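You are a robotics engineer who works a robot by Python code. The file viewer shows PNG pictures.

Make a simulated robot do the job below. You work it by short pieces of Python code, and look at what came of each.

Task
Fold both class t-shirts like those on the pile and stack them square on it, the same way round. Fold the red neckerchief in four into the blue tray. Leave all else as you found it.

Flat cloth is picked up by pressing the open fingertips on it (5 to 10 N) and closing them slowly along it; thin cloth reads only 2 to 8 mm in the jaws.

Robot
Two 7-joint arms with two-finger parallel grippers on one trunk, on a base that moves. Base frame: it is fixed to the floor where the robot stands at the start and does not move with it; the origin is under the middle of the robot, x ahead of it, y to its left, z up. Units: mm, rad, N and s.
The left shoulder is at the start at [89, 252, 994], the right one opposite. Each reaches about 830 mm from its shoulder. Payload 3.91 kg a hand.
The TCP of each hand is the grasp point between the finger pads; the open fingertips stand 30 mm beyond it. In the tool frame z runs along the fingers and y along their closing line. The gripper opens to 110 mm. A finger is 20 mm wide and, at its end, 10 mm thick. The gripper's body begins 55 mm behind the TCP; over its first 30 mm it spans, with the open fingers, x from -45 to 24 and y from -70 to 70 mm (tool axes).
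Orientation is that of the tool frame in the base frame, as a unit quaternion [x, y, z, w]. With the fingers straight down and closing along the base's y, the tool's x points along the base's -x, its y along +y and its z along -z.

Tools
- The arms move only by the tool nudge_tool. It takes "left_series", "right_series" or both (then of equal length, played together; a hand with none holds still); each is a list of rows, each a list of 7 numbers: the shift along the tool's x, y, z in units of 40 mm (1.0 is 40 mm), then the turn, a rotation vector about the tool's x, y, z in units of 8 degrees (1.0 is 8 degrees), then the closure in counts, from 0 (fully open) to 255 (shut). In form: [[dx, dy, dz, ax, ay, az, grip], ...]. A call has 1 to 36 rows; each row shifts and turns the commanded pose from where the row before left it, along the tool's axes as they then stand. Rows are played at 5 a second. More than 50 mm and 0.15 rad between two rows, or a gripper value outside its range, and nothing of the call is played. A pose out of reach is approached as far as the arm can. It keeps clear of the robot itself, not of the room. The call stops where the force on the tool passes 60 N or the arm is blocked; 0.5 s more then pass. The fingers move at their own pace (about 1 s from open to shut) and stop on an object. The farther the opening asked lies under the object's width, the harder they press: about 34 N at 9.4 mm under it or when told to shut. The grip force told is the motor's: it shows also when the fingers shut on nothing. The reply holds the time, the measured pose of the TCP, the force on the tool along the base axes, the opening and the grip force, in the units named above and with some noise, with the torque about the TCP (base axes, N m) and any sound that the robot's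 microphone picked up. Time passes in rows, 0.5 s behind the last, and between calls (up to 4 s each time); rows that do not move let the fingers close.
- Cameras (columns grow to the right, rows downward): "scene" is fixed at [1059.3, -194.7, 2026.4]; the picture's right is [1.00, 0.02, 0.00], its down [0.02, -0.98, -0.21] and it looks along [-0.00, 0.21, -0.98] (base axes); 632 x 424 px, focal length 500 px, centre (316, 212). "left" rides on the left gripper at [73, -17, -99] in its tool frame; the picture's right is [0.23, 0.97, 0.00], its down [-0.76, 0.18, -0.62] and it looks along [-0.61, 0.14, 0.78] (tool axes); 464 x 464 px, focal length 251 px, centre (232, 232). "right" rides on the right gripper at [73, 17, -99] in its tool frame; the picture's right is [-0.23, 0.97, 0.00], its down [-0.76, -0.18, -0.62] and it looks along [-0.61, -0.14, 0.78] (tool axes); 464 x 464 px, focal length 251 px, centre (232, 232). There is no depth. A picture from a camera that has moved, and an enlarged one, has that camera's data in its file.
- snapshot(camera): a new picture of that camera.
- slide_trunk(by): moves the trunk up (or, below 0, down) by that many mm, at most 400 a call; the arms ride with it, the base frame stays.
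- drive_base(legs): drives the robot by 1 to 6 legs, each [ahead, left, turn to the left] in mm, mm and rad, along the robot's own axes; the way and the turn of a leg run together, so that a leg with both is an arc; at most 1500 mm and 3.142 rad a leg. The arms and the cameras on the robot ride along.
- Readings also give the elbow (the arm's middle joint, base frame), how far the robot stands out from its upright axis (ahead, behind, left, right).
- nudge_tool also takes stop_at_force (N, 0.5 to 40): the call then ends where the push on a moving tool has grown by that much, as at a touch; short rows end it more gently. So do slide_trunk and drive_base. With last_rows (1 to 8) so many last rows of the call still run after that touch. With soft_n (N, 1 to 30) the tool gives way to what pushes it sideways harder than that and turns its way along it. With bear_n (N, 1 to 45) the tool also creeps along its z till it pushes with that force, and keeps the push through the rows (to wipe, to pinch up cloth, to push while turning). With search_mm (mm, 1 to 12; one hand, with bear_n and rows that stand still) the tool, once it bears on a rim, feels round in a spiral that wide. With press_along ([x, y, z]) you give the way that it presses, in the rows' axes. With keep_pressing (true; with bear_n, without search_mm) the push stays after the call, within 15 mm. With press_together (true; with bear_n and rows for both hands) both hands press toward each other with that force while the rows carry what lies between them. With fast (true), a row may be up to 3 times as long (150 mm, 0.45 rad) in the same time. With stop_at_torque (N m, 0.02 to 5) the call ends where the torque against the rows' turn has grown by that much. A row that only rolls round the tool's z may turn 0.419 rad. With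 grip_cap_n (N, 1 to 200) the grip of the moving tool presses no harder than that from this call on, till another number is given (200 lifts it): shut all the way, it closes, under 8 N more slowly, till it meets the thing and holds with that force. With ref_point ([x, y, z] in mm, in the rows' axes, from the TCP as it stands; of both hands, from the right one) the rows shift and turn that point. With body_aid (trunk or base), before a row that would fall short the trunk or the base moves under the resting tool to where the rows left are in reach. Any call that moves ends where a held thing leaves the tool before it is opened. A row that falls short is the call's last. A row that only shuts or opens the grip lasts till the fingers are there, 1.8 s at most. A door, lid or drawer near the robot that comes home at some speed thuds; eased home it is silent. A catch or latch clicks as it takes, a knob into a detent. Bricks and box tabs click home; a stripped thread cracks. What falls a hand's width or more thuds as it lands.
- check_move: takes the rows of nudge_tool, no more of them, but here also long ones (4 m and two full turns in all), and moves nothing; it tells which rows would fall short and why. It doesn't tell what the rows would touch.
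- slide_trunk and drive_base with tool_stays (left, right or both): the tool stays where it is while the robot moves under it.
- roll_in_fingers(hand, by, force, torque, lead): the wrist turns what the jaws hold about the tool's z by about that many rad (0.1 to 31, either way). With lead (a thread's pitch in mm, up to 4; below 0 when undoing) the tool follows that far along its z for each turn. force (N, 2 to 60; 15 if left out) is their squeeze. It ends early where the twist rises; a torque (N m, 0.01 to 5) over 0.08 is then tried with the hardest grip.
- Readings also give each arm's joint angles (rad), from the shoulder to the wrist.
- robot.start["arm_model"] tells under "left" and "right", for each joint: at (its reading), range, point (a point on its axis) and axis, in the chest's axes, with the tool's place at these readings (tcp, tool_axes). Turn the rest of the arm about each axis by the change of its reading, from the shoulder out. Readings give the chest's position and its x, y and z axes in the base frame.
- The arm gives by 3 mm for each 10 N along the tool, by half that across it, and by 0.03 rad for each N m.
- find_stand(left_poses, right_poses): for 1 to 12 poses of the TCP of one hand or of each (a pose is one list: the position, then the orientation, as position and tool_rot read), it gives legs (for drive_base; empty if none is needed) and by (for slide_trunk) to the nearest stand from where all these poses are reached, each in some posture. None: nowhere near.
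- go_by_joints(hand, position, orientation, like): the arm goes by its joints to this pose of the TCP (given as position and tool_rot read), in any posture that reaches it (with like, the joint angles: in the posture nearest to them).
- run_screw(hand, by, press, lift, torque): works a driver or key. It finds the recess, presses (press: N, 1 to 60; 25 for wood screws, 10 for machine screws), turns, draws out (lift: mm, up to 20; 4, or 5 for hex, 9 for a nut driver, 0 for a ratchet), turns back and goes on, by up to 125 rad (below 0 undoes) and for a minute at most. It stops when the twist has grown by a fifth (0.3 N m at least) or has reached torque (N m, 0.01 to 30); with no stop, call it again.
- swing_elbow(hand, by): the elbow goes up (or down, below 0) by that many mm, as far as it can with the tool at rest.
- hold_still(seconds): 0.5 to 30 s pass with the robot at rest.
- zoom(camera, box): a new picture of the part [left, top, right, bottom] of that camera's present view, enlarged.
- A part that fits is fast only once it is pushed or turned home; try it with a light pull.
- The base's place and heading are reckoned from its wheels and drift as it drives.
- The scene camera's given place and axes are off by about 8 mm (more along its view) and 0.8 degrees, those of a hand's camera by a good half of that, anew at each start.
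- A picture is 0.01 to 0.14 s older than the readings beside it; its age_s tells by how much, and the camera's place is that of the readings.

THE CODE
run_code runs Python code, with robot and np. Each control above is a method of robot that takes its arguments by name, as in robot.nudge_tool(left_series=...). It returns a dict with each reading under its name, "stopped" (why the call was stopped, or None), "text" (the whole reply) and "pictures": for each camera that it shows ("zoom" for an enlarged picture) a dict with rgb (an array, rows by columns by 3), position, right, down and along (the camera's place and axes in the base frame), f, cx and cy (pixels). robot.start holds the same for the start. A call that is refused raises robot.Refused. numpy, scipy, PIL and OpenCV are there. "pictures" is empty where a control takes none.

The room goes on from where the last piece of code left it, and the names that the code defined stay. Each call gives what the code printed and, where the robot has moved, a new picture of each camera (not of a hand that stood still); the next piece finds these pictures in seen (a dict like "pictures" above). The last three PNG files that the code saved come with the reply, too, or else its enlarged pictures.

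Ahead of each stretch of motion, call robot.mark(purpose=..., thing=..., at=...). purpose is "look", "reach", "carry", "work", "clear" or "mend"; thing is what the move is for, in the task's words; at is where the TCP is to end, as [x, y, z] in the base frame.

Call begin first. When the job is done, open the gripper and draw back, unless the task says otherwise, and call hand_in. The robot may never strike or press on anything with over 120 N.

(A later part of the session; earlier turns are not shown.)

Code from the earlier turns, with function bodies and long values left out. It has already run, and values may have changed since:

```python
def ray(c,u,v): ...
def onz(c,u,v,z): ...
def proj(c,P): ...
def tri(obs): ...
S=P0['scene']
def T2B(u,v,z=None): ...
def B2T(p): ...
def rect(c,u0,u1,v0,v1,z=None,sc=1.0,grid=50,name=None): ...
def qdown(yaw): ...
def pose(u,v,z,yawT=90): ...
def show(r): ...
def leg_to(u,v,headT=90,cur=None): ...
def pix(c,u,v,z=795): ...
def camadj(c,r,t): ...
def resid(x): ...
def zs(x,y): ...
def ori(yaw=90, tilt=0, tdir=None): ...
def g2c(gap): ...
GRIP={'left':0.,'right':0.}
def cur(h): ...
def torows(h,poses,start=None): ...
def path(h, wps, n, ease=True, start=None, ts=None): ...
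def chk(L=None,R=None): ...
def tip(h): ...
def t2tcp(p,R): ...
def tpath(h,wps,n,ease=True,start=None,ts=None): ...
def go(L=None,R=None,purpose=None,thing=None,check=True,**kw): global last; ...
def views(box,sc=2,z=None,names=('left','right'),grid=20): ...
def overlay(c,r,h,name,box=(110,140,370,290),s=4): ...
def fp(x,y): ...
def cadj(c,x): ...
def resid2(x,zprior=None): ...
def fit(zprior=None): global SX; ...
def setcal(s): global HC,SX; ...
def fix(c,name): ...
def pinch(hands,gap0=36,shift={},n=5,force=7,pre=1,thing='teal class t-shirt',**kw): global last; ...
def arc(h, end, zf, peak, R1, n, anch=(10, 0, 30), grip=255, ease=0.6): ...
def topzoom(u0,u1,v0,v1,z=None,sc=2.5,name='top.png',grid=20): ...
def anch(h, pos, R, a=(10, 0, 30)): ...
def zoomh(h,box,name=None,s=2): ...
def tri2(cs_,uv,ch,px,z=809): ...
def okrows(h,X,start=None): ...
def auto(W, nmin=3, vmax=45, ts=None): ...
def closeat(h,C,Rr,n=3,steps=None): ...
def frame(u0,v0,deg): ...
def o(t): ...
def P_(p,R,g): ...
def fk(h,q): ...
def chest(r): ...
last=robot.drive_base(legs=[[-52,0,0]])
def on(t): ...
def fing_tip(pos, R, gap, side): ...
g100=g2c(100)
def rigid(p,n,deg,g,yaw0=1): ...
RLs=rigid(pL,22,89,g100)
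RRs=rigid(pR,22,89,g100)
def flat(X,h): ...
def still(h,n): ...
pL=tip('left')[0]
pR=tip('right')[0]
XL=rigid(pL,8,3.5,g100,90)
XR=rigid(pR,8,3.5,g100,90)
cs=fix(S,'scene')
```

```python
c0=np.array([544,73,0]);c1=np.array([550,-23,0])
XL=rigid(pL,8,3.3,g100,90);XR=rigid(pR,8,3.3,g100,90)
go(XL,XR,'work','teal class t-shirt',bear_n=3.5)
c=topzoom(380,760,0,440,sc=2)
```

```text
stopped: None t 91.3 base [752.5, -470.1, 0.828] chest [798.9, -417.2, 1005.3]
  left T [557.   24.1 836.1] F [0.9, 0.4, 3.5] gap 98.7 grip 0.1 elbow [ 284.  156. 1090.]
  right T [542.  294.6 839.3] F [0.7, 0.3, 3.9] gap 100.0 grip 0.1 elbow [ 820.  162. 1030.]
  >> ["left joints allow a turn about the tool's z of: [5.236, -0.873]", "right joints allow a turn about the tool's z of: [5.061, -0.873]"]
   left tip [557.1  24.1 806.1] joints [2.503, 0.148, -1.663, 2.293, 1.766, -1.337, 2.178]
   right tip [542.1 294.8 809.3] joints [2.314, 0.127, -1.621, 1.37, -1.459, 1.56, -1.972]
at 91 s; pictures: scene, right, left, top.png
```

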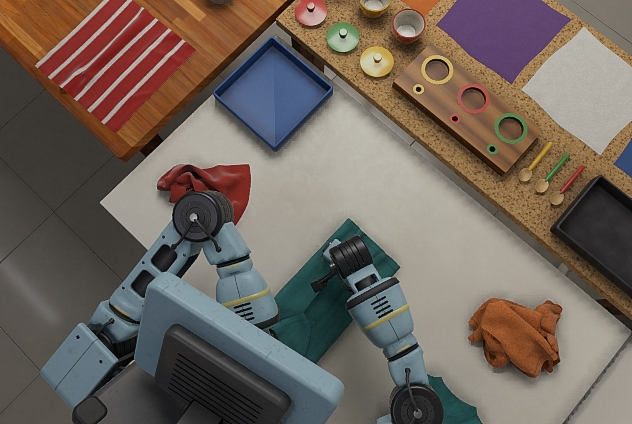

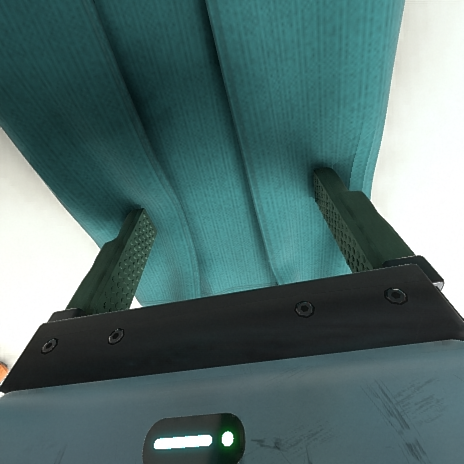

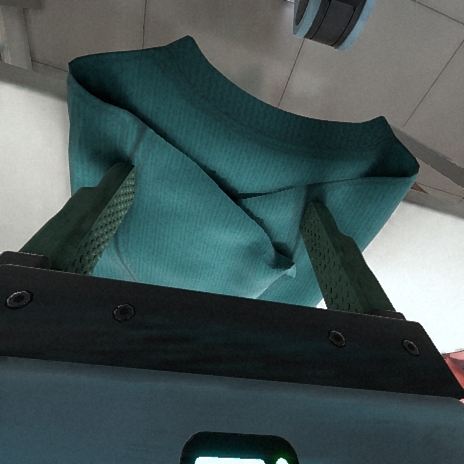

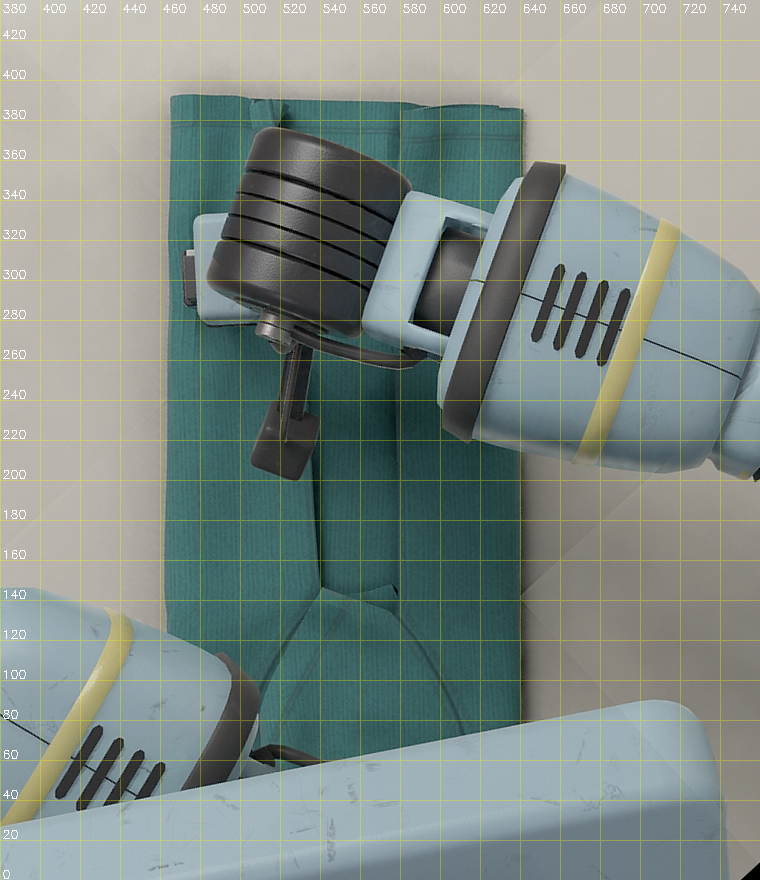

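```python
pL=tip('left')[0];pR=tip('right')[0];g38=g2c(38)
L,R=auto({'left':[(pL+[-3,6,35],ori(90,0),g100),((470,160,900),ori(45,0),g2c(60)),((440,290,900),ori(0,3,270),g38)],
          'right':[(pR+[3,0,35],ori(93,0),g100),((620,300,905),ori(100,0),g2c(60)),((700,300,930),ori(110,0),g38)]})
go(L,R,'reach','teal class t-shirt')
q=np.array(last['right_joint angles']);like=q.copy();like[4]+=np.pi;like[5]*=-1;like[6]+=np.pi-np.radians(70)
print(like)
Rt=ori(180,3,270)
robot.mark(purpose='reach',thing='teal class t-shirt',at=[float(x) for x in T2B(*t2tcp((670,340,920),Rt))])
try:
    last=robot.go_by_joints(hand='right',position=[float(x) for x in T2B(*t2tcp((670,340,920),Rt))],orientation=[float(x) for x in Rt.as_quat()],like=[float(x) for x in like]);show(last);print(last['right_joint angles'])
except robot.Refused as e: print('refused',e)
```

```text
CHECK: left hand would fall short: row 1, 2, 3 (row 1: the arm would meet the robot's body; short by 12.0 mm and 0.017 rad; another posture of the arm reaches the last pose; with body_aid the robot looks for a place from which the rows are in reach)
[ 2.314       0.127      -1.621       1.37        1.68259265 -1.56
 -0.05213782]
stopped: None t 97.3 base [752.5, -470.1, 0.828] chest [799.4, -417.0, 1003.1]
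  left T [557.2  23.8 836. ] F [0.1, -0.6, 4.0] gap 98.7 grip 0.1 elbow [ 284.  156. 1089.]
  right T [670.6 341.4 950.3] F [-0.2, 0.1, 0.7] gap 100.0 grip 0.1 elbow [ 890.  143. 1076.]
[2.466, 0.339, -1.543, 1.234, 1.813, -1.787, -0.66]
at 97 s; pictures: scene, right
```

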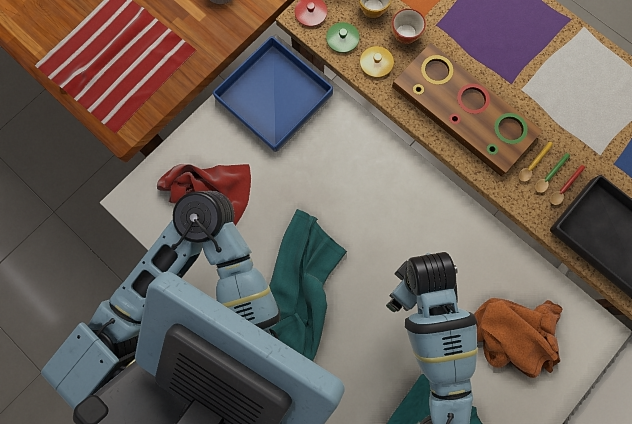

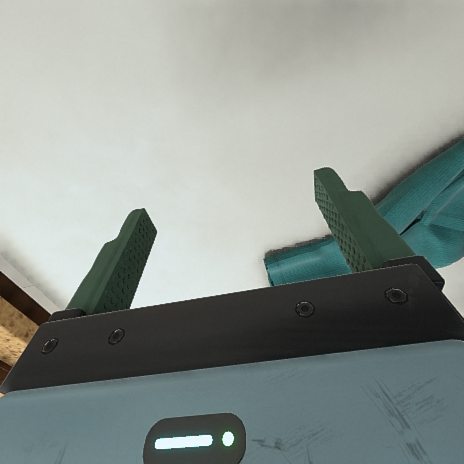

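```python
print(last['text'])
_go=go
def go(*a,**k):
    r=_go(*a,**k)
    if r is None: raise RuntimeError('reach check failed; nothing moved')
    if r['stopped']: raise RuntimeError('stopped: '+str(r['stopped']))
    return r
c=topzoom(250,700,0,420,sc=2.5)
zl=zoomh('left',(30,0,440,330),'a.png')
```

```text
time: 97.3
left_position: [940.4, -266.3, 836.0]
left_tool_rot: [-0.434, 0.901, -0.002, 0.0]
left_ft_force: [0.1, -0.6, 4.0]
left_torque: [0.02, -0.05, 0.03]
left_finger_gap: 98.7
left_grasp_force: 0.1
left_joint angles: [2.508, 0.148, -1.656, 2.292, 1.775, -1.34, 2.175]
left_elbow: [824.0, 14.0, 1089.0]
right_position: [1236.2, -104.4, 950.3]
right_tool_rot: [0.935, -0.353, -0.011, 0.023]
right_ft_force: [-0.2, 0.1, 0.7]
right_torque: [-0.02, -0.03, 0.0]
right_finger_gap: 100.0
right_grasp_force: 0.1
right_joint angles: [2.466, 0.339, -1.543, 1.234, 1.813, -1.787, -0.66]
right_elbow: [1267.9, -398.8, 1076.0]
trunk travel left (down, up): [-253.0, 262.0]
robot x, y, heading: [752.5, -470.1, 0.828]
stands out: [670.0, 320.0, 340.0, 400.0]
chest position: [799.4, -417.0, 1003.1]
chest axes: [[0.5434, 0.5965, -0.5907], [-0.7393, 0.6734, 0.0], [0.3978, 0.4367, 0.8069]]
at 97 s; pictures: top.png, a.png
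```

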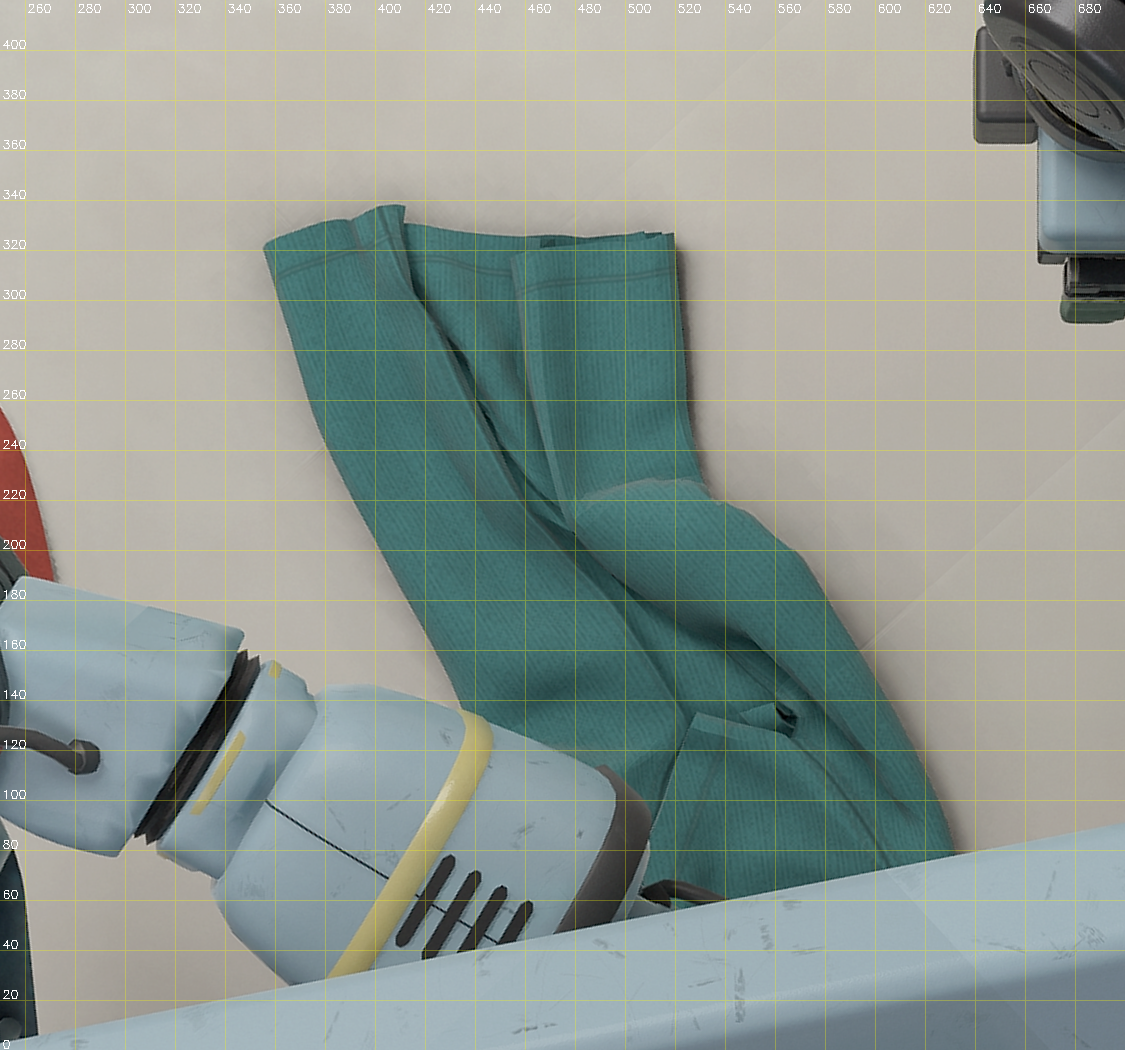

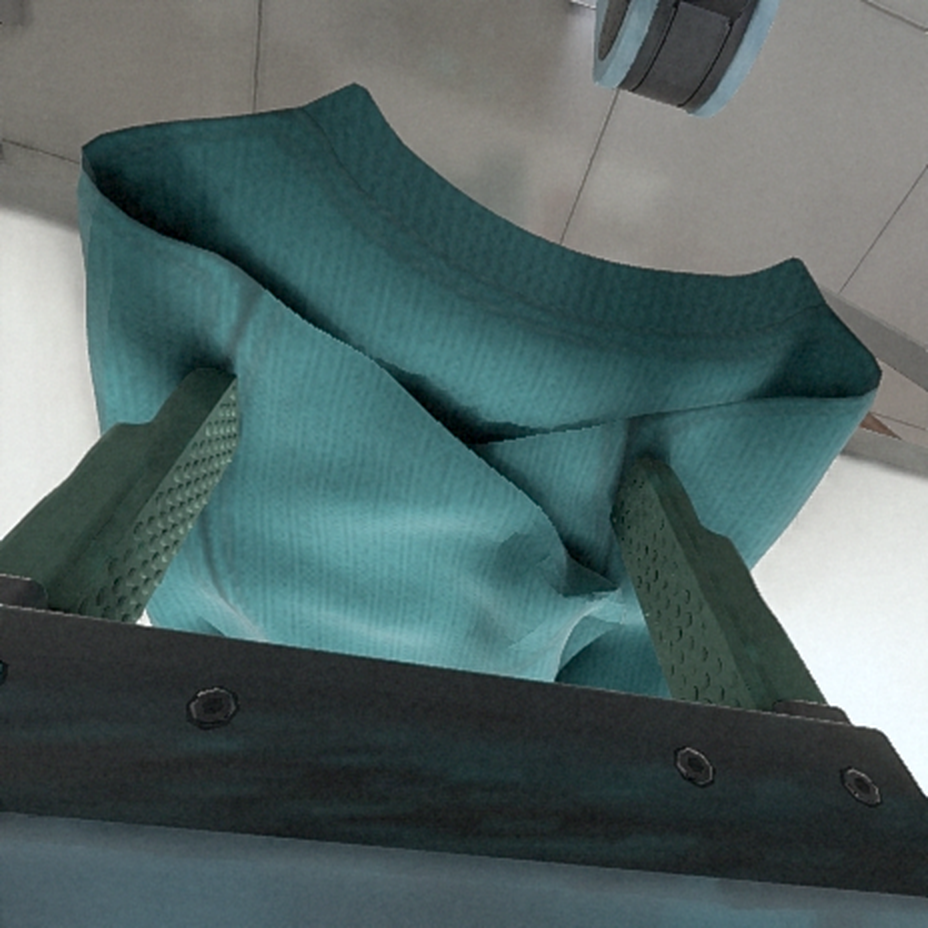

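```python
GRIP['right']=g100;g96=g2c(96)
Ra=ori(93,0)
_,R=auto({'right':[((480,310,865),ori(100,0),g96),((440,301,815),Ra,g96)]})
go(None,R,'mend','teal class t-shirt')
z=tip('right')[0][2];p0=tip('right')[0]
X=still('right',4)+tpath('right',[((490,338,z),ori(91,0),g96),((552,366,z),ori(89,0),g2c(107))],11)
go(None,X,'mend','teal class t-shirt',bear_n=4)
c=topzoom(380,760,0,440,sc=2.4)
```

```text
stopped: None t 101.4 base [752.5, -470.1, 0.828] chest [799.1, -417.5, 1005.0]
  left T [557.3  23.9 835.9] F [-0.2, -0.2, 4.5] gap 98.7 grip 0.1 elbow [ 284.  156. 1090.]
  right T [439.8 301.8 843.3] F [-0.1, -0.1, 1.2] gap 96.0 grip 0.0 elbow [ 707.  150. 1020.]
  >> ["right joints allow a turn about the tool's z of: [0.349, -4.014]"]
   right tip [439.9 301.7 813.3] joints [2.286, -0.215, -1.571, 0.942, 1.651, -1.606, 1.103]
stopped: None t 104.8 base [752.5, -470.1, 0.828] chest [798.9, -417.6, 1005.0]
  left T [557.3  23.7 835.9] F [-0.1, -0.2, 4.5] gap 98.7 grip 0.1 elbow [ 284.  156. 1090.]
  right T [551.9 366.5 839.9] F [-1.1, 0.2, 4.4] gap 107.2 grip 0.1 elbow [ 785.  163. 1012.]
  >> ["right joints allow a turn about the tool's z of: [1.92, -3.84]"]
   right tip [551.8 366.5 809.9] joints [2.257, 0.019, -1.545, 0.977, 1.604, -1.621, 0.962]
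at 105 s; pictures: scene, right, top.png
```

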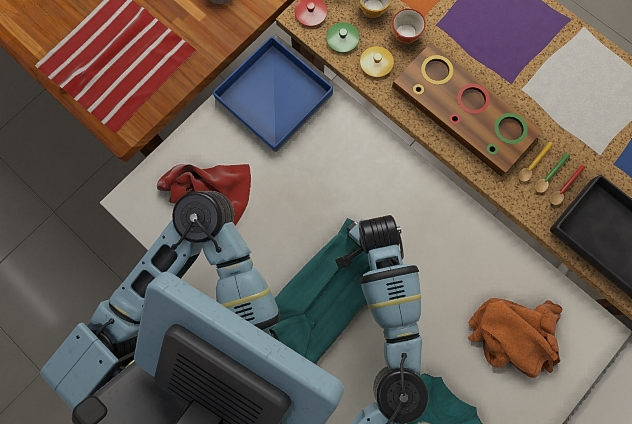

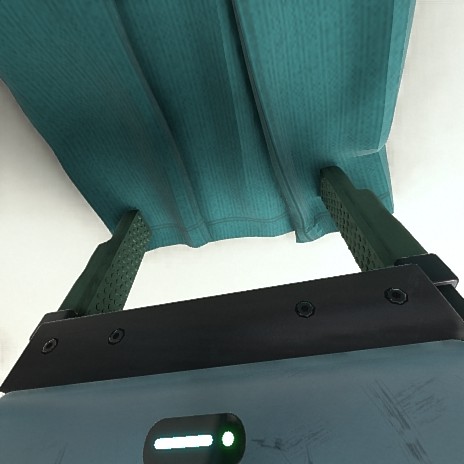

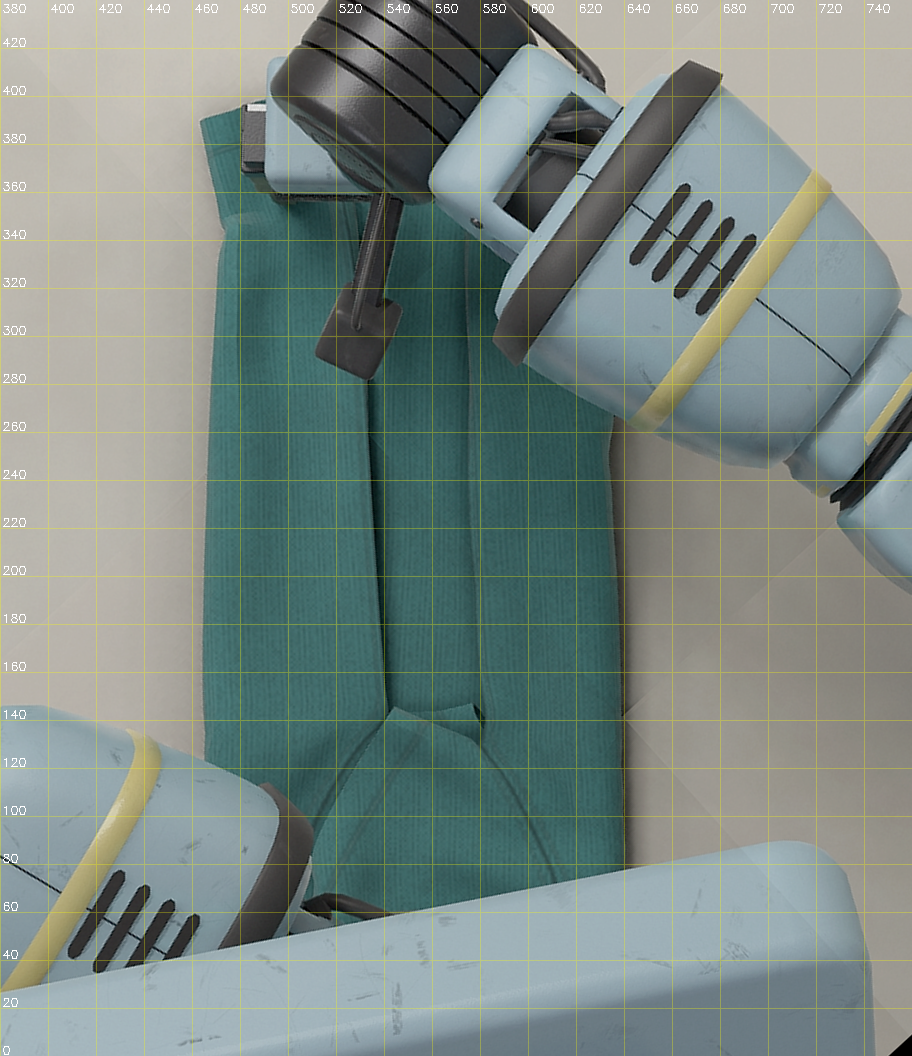

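```python
pL=tip('left')[0];pR=tip('right')[0]
RhL=ori(0,7,270);RhR=ori(180,7,270)
W={'left':[(pL+[0,4,12],ori(93,0),g100),(pL+[-10,70,45],ori(85,0),g2c(90)),((490,260,880),ori(35,0),g2c(60)),((477,372,845),RhL,g38)],
   'right':[(pR+[0,0,12],ori(89,0),g2c(107)),(pR+[15,0,45],ori(97,0),g2c(90)),((625,370,875),ori(145,0),g2c(60)),((627,372,845),RhR,g38)]}
L,R=auto(W,ts=[0.1,0.3,0.68,1])
go(L,R,'reach','teal class t-shirt')
views({'left':(430,570,300,440),'right':(540,680,300,440)},sc=4.5,z=811,grid=10)
```

```text
stopped: None t 109.4 base [752.5, -470.1, 0.828] chest [799.0, -417.3, 1005.7]
  left T [476.8 375.6 875.9] F [-0.8, -0.5, 0.6] gap 39.8 grip 0.0 elbow [ 275.  167. 1033.]
  right T [626.8 375.2 874.5] F [0.2, 0.1, 0.9] gap 38.1 grip 0.0 elbow [ 821.  163. 1021.]
  >> ["left joints allow a turn about the tool's z of: [2.269, -3.84]", "right joints allow a turn about the tool's z of: [3.84, -2.094]"]
   left tip [476.7 372.  846.1] joints [2.318, 0.175, -1.557, 0.972, 1.735, -1.749, -0.742]
   right tip [627.1 371.7 844.7] joints [2.272, 0.127, -1.461, 0.93, 1.637, -1.798, -0.752]
at 109 s; pictures: scene, right, left, left_r.png, right_r.png
```

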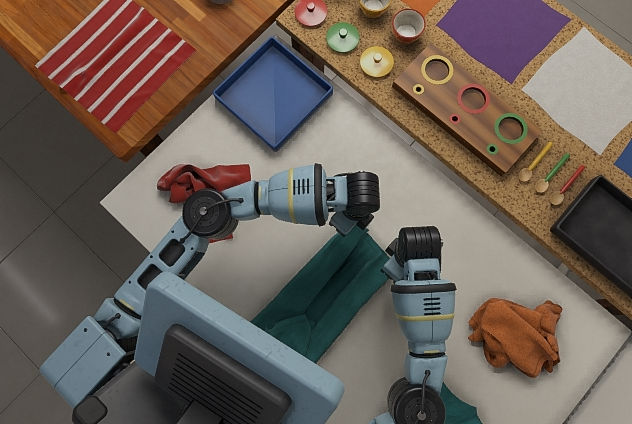

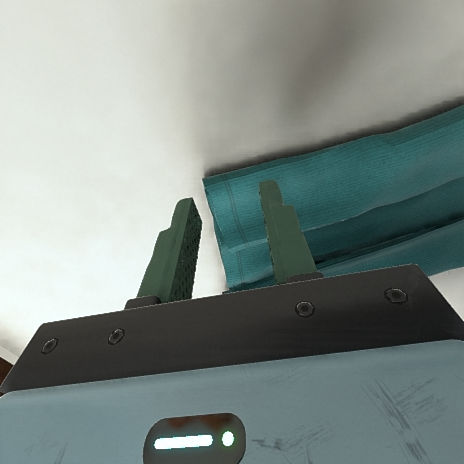

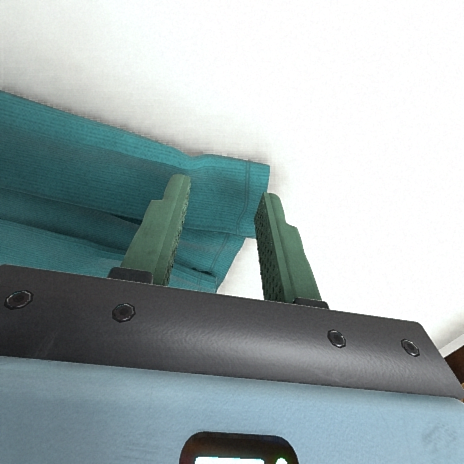

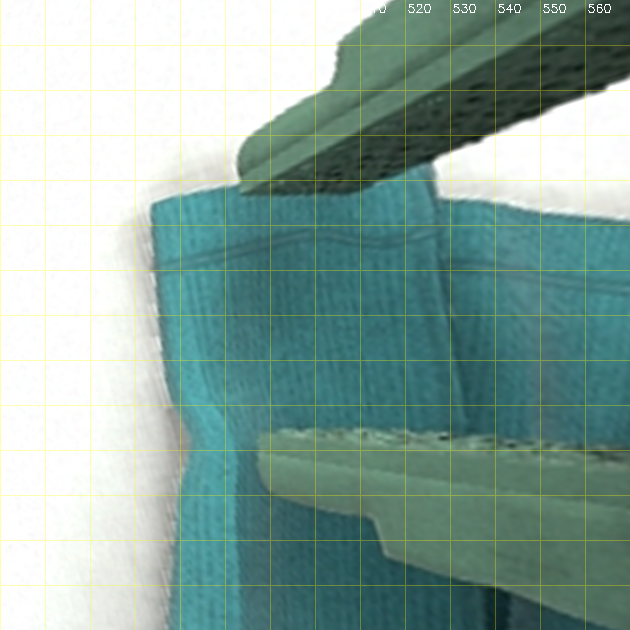

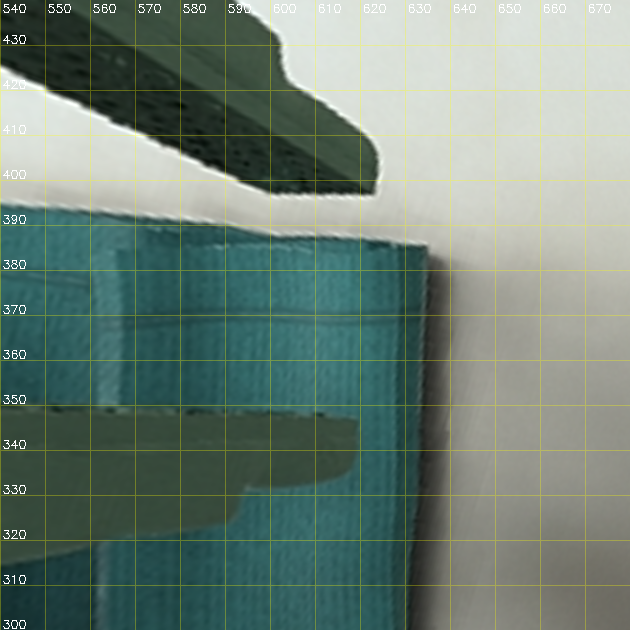

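```python
RhL=ori(0,6,270);RhR=ori(180,6,270)
L,R=auto({'left':[((478,382.5,810),RhL,GRIP['left'])],'right':[((621,372.5,812),RhR,GRIP['right'])]},nmin=4)
go(L,R,'reach','teal class t-shirt')
pinch(['left','right'],gap0=38,n=5,shift={'left':-8,'right':8},pre=3,force=7)
zl=zoomh('left',(130,100,330,300),'a.png');zr=zoomh('right',(130,100,330,300),'b.png')
```

```text
stopped: None t 110.8 base [752.5, -470.1, 0.828] chest [799.2, -417.4, 1005.4]
  left T [478.1 385.7 839.4] F [-0.6, -0.2, 0.5] gap 36.7 grip 0.0 elbow [ 279.  169. 1014.]
  right T [621.  375.4 841.7] F [0.3, -0.4, 0.6] gap 38.1 grip 0.1 elbow [ 823.  163. 1006.]
  >> ["left joints allow a turn about the tool's z of: [2.094, -3.84]", "right joints allow a turn about the tool's z of: [3.665, -2.094]"]
   left tip [478.3 382.7 809.6] joints [2.26, 0.166, -1.569, 0.949, 1.688, -1.682, -0.768]
   right tip [621.  372.2 811.9] joints [2.232, 0.136, -1.501, 0.96, 1.635, -1.723, -0.747]
stopped: None t 112.8 base [752.6, -470.1, 0.828] chest [798.6, -417.7, 1005.5]
  left T [478.2 376.7 834.7] F [0.7, 0.8, 7.2] gap 6.4 grip 9.2 elbow [ 270.  169. 1010.]
  right T [620.2 366.6 839.3] F [-0.4, 1.0, 8.1] gap 6.9 grip 12.3 elbow [ 833.  164. 1003.]
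   left tip [478.4 373.8 804.8]
   right tip [619.9 363.5 809.5]
at 113 s; pictures: scene, right, left, a.png, b.png
```

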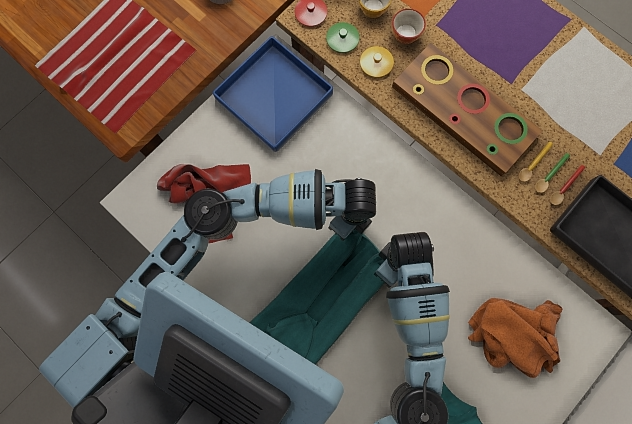

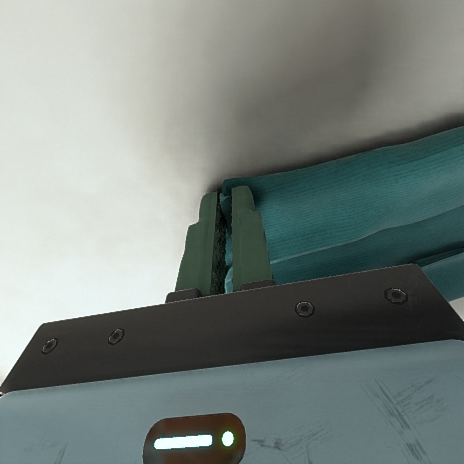

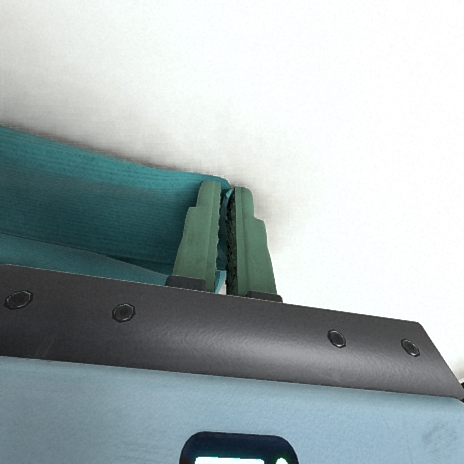

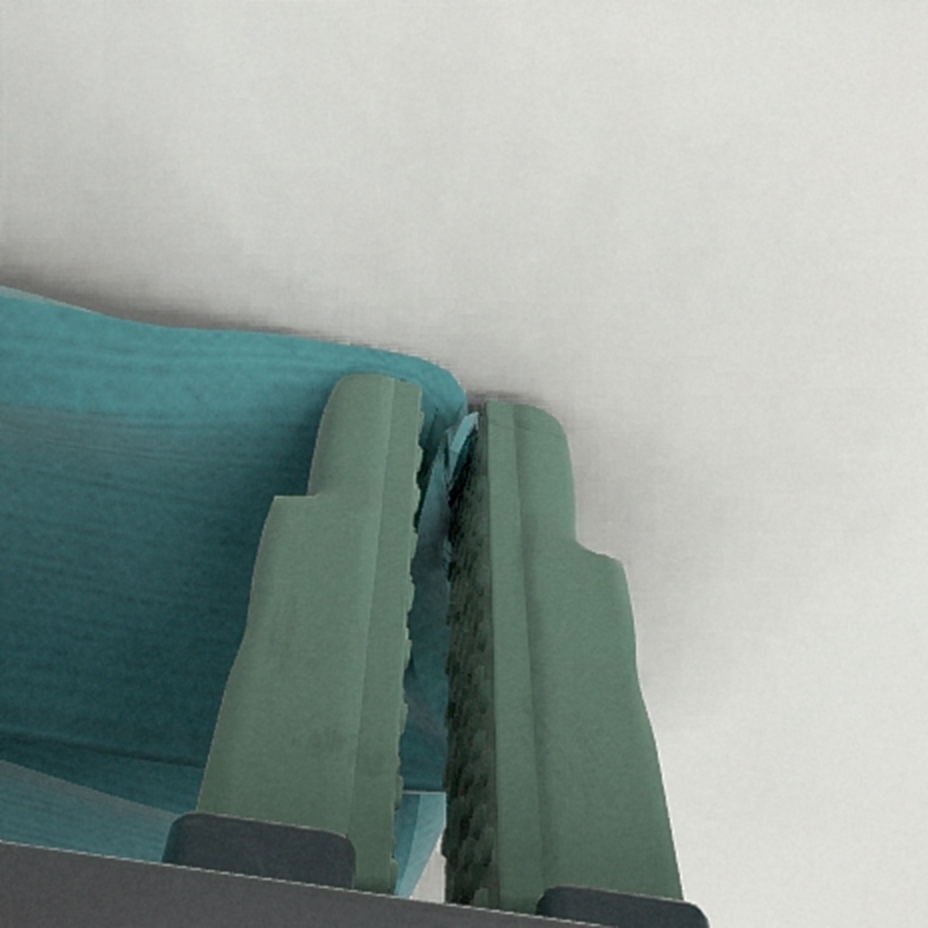

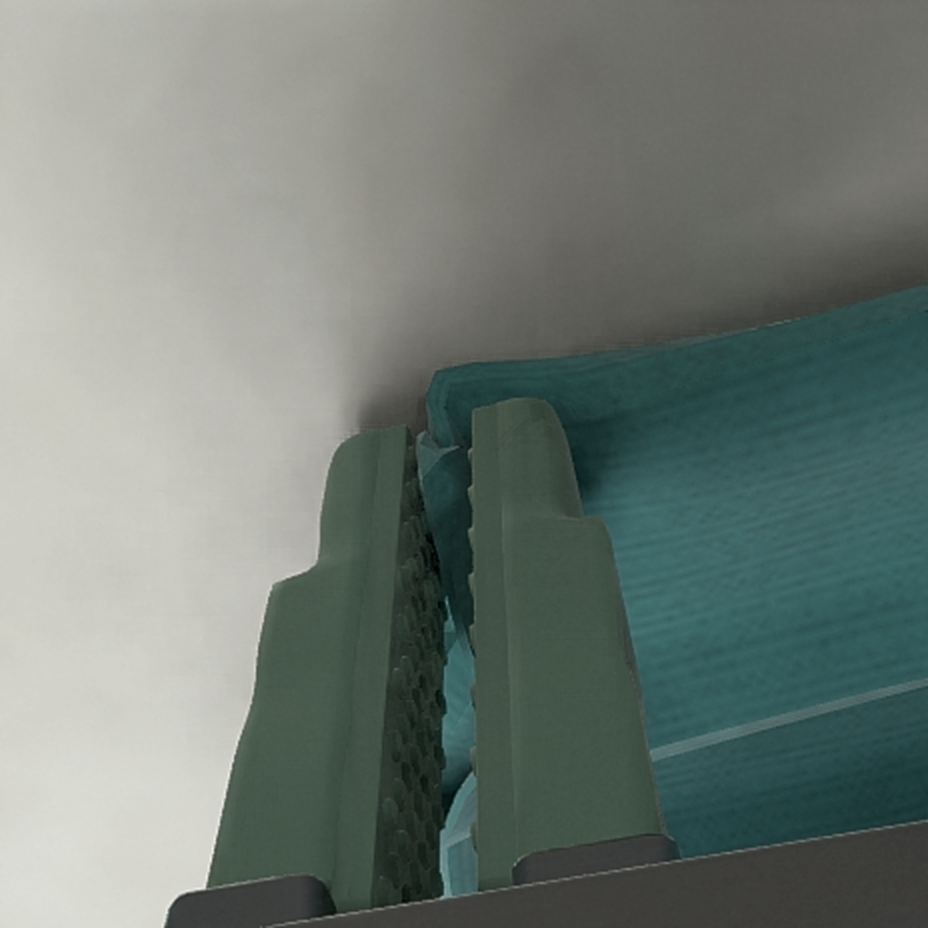

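```python
def oL(t): return ori(0,t,90)
def oR(t): return ori(180,t,90)
W={'left':[((478,285,882),oL(6),255),((477,192,966),oL(22),255)],'right':[((621,281,882),oR(6),255),((622,192,968),oR(22),255)]}
L,R=auto(W,nmin=14)
go(L,R,'work','teal class t-shirt')
c=topzoom(380,760,0,440,sc=2)
```

```text
stopped: None t 116.4 base [752.5, -470.1, 0.828] chest [799.1, -417.4, 1006.1]
  left T [476.8 181.4 991.8] F [0.7, 0.9, -0.1] gap 4.8 grip 3.7 elbow [ 173.  120. 1117.]
  right T [622.  182.1 993.1] F [0.4, 0.3, 0.4] gap 6.2 grip 9.9 elbow [ 925.  117. 1116.]
  >> ["left joints allow a turn about the tool's z of: [2.967, -2.967]", "right joints allow a turn about the tool's z of: [2.967, -2.967]"]
   left tip [476.6 192.5 963.9] joints [2.594, 0.489, -1.395, 2.1, 1.679, -1.73, 0.059]
   right tip [622.2 193.2 965.2] joints [2.58, 0.447, -1.382, 2.068, 1.665, -1.738, 0.045]
at 117 s; pictures: scene, right, left, top.png
```

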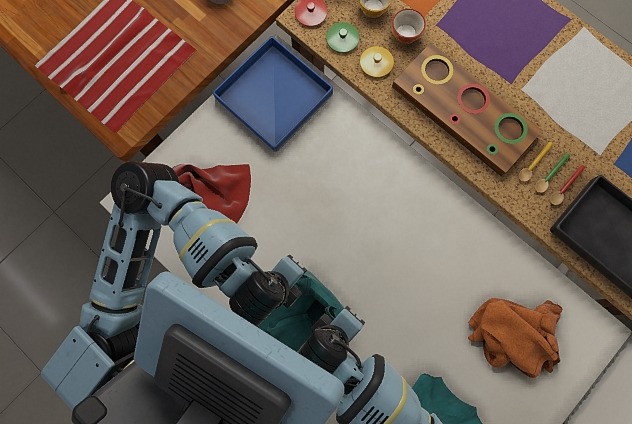

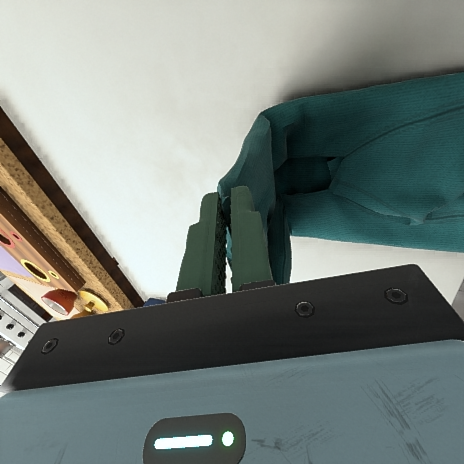

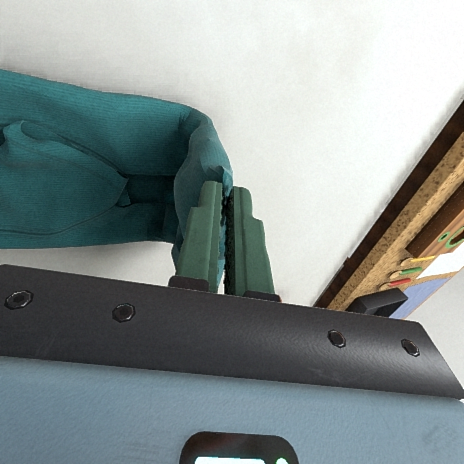

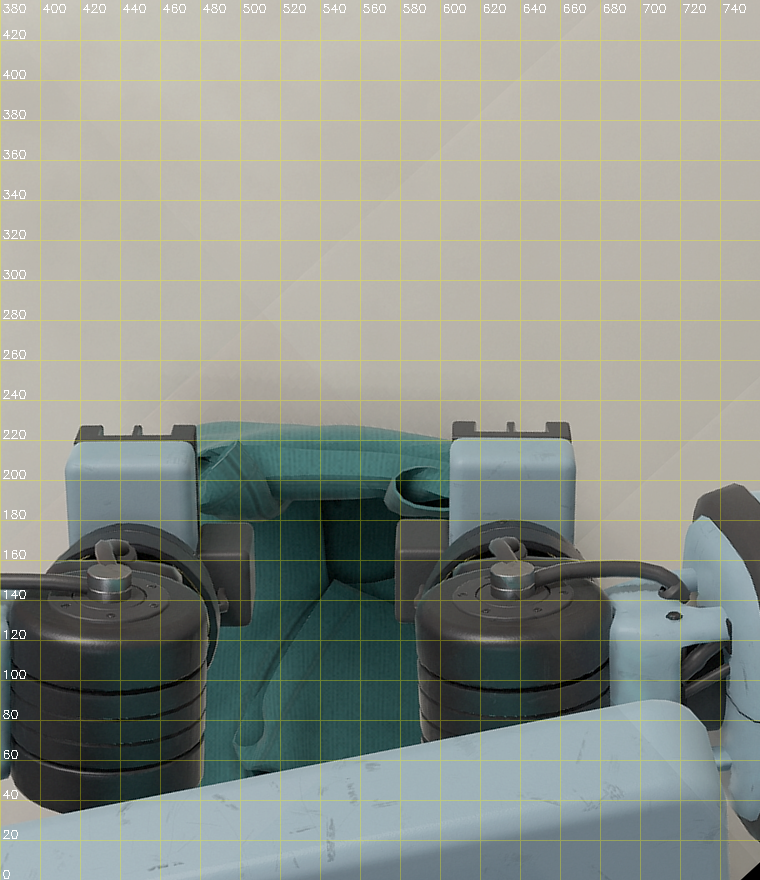

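```python
robot.mark(purpose='work',thing='teal class t-shirt',at=[float(x) for x in last['right_position']])
last=robot.drive_base(legs=[[-250,0,0]],tool_stays='both');show(last);print(last['text'].split('\n')[-2:])
print(tip('left')[0],tip('right')[0])
c=topzoom(380,760,-80,300,sc=2.5)
```

```text
stopped: None t 122.2 base [585.1, -653.2, 0.833] chest [632.7, -599.0, 1005.8]
  left T [475.1 185.8 991.1] F [0.6, 0.9, 0.0] gap 4.8 grip 3.4 elbow [ 262.  -92. 1087.]
  right T [620.1 185.1 992.3] F [0.1, 0.1, 0.4] gap 6.2 grip 10.3 elbow [ 830.  -95. 1086.]
['chest position: [632.7, -599.0, 1005.8]', 'chest axes: [[0.5432, 0.5987, -0.5886], [-0.7407, 0.6719, 0.0], [0.3955, 0.436, 0.8084]]']
[474.96943019 196.77752406 963.18992369] [620.19752918 196.39661705 964.49566137]
at 122 s; pictures: scene, right, left, top.png
```

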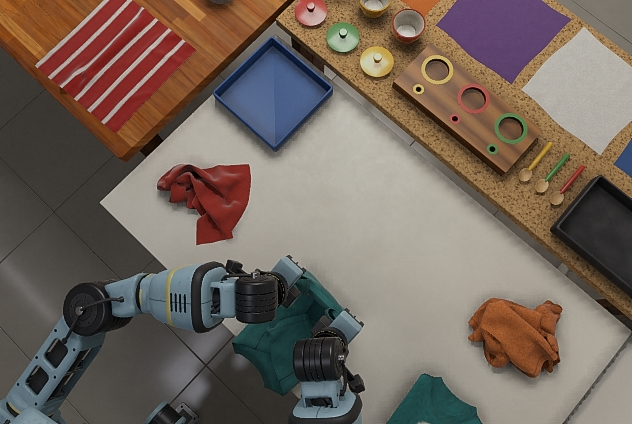

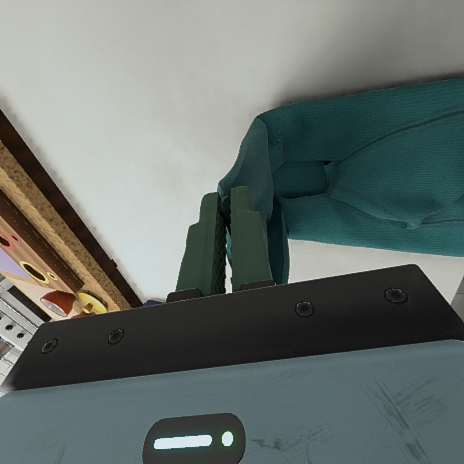

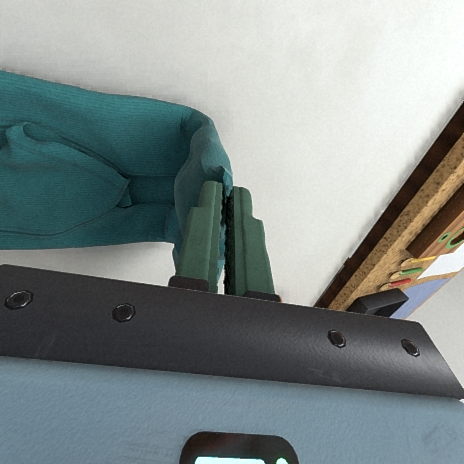

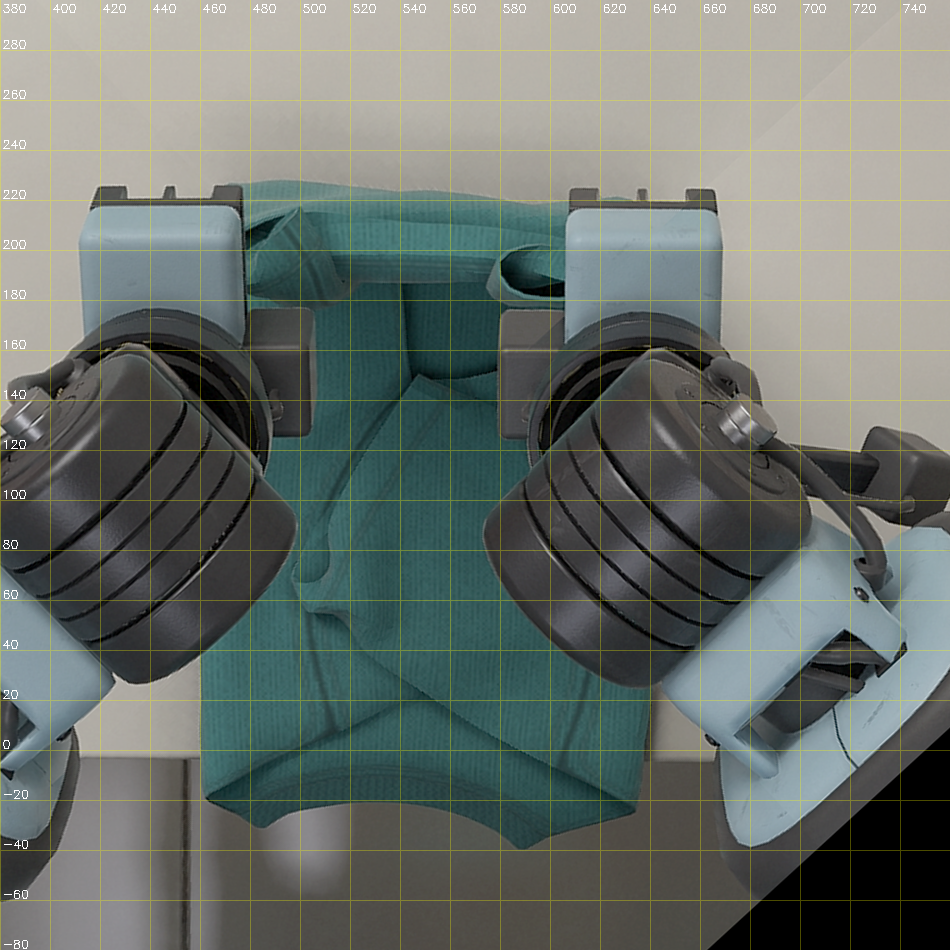

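```python
W={'left':[((475,100,900),oL(35),255),((474,14,826),oL(48),255)],'right':[((620,98,901),oR(35),255),((620,9,828),oR(48),255)]}
L,R=auto(W,nmin=15)
go(L,R,'work','teal class t-shirt')
c=topzoom(380,760,-80,300,sc=2.5)
```

```text
stopped: None t 126.0 base [585.2, -653.2, 0.833] chest [632.6, -599.2, 1006.2]
  left T [473.9  -8.7 846. ] F [1.5, 1.8, -0.6] gap 3.4 grip 34.2 elbow [ 172. -102. 1019.]
  right T [620.  -13.5 849. ] F [-0.2, 0.5, 0.4] gap 4.8 grip 33.9 elbow [ 920. -105. 1022.]
  >> ["left joints allow a turn about the tool's z of: [3.665, -3.316]", "right joints allow a turn about the tool's z of: [3.142, -3.665]"]
   left tip [473.9  13.6 825.9] joints [2.295, 0.48, -1.737, 2.302, 0.749, -1.658, 0.283]
   right tip [620.1   8.8 828.9] joints [2.302, 0.447, -1.731, 2.293, 0.761, -1.663, 0.286]
at 126 s; pictures: scene, right, left, top.png
```

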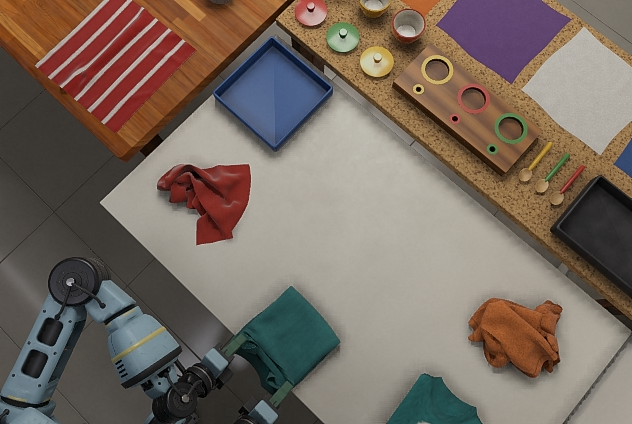

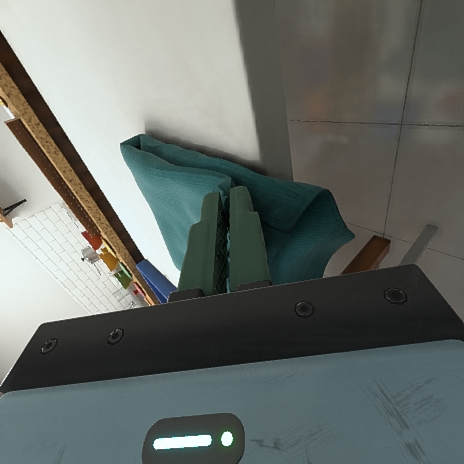

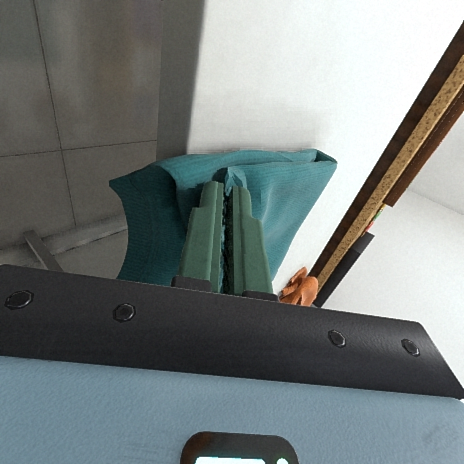

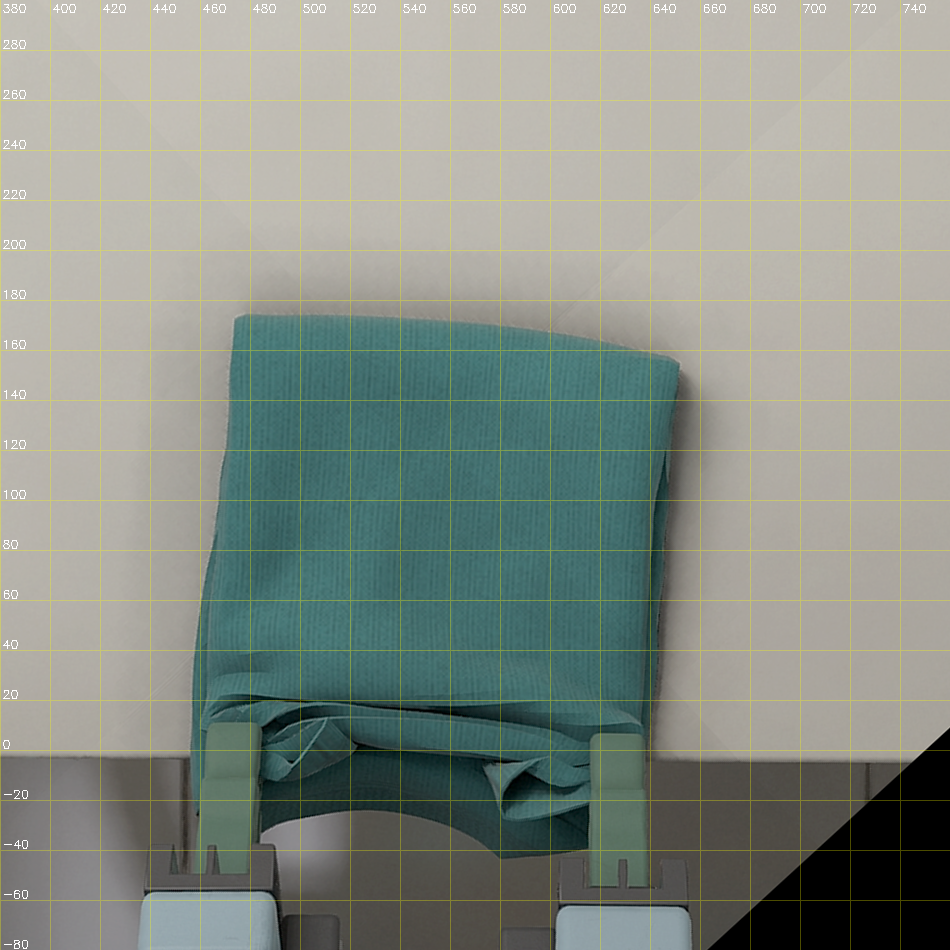

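```python
pl,RL=tip('left');pr,RR=tip('right');g20=g2c(20);g50=g2c(50)
L=[P_(pl+[0,-3,1],RL,255),P_(pl+[0,-6,3],RL,g20),P_(pl+[0,-12,7],RL,g20),P_(pl+[0,-24,12],RL,g20)]
R=[P_(pr+[0,-3,1],RR,255),P_(pr+[0,-6,3],RR,g20),P_(pr+[0,-12,7],RR,g20),P_(pr+[0,-24,12],RR,g20)]
GRIP.update(left=g20,right=g20)
L+=tpath('left',[(pl+[0,-50,22],oL(48),g2c(30)),((472,-72,845),oL(48),g50)],5,start=(pl+[0,-24,12],RL))
R+=tpath('right',[(pr+[0,-50,22],oR(48),g2c(30)),((617,-78,847),oR(48),g50)],5,start=(pr+[0,-24,12],RR))
go(L,R,'clear','teal class t-shirt')
cz=topzoom(420,690,-80,200,sc=3.5)
zl=zoomh('left',(110,110,350,350),'a.png');zr=zoomh('right',(110,110,350,350),'b.png')
```

```text
CHECK: left hand would fall short: row 9 (row 9: joint 4 at its end (1 is at the shoulder); short by 11.0 mm and 0.0 rad; the last pose is in reach with the trunk moved by 50.0 mm; with body_aid the robot looks for a place from which the rows are in reach)
right hand would fall short: row 9 (row 9: joint 4 at its end (1 is at the shoulder); short by 5.0 mm and 0.0 rad; the last pose is in reach with the trunk moved by 50.0 mm; with body_aid the robot looks for a place from which the rows are in reach)
Traceback (most recent call last):
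  File "code57", line 8, in <module>
    go(L,R,'clear','teal class t-shirt')
    ~~^^^^^^^^^^^^^^^^^^^^^^^^^^^^^^^^^^
  File "code50", line 6, in go
    if r is None: raise RuntimeError('reach check failed; nothing moved')
                  ^^^^^^^^^^^^^^^^^^^^^^^^^^^^^^^^^^^^^^^^^^^^^^^^^^^^^^^
RuntimeError: reach check failed; nothing moved
at 126 s; pictures: scene
```

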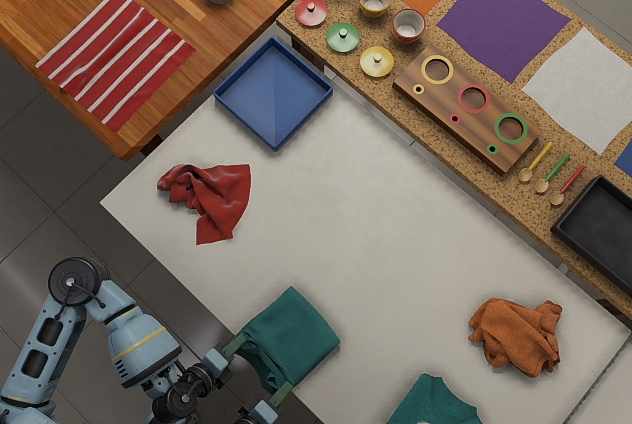

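```python
GRIP.update(left=255,right=255)
go(L[:4]+[P_(pl+[0,-34,17],RL,g2c(30))],R[:4]+[P_(pr+[0,-34,17],RR,g2c(30))],'clear','teal class t-shirt')
last=robot.drive_base(legs=[[-75,0,0]]);show(last)
cz=topzoom(420,690,-80,200,sc=3.5)
zl=zoomh('left',(110,110,350,350),'a.png');zr=zoomh('right',(110,110,350,350),'b.png')
```

```text
stopped: None t 127.8 base [585.2, -653.1, 0.833] chest [632.5, -599.1, 1006.2]
  left T [474.3 -42.3 864.1] F [1.2, 1.8, -0.8] gap 30.4 grip 0.0 elbow [ 180. -100. 1031.]
  right T [620.5 -47.2 865.3] F [0.2, 0.3, 0.1] gap 29.7 grip 0.1 elbow [ 913. -103. 1030.]
  >> ["left joints allow a turn about the tool's z of: [3.665, -2.967]", "right joints allow a turn about the tool's z of: [2.967, -3.665]"]
   left tip [474.4 -20.1 843.9] joints [2.33, 0.457, -1.698, 2.4, 0.82, -1.749, 0.354]
   right tip [620.6 -25.  845.2] joints [2.321, 0.426, -1.682, 2.393, 0.826, -1.765, 0.349]
stopped: None t 129.6 base [536.4, -706.1, 0.833] chest [582.6, -654.4, 1006.5]
  left T [ 472.9 -116.3  863.6] F [1.0, 1.7, -0.4] gap 30.4 grip 0.1 elbow [ 178. -174. 1031.]
  right T [ 619.8 -121.8  865.9] F [-0.2, 0.2, 0.7] gap 29.7 grip 0.1 elbow [ 913. -177. 1030.]
at 130 s; pictures: scene, right, left, top.png, a.png, b.png
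```

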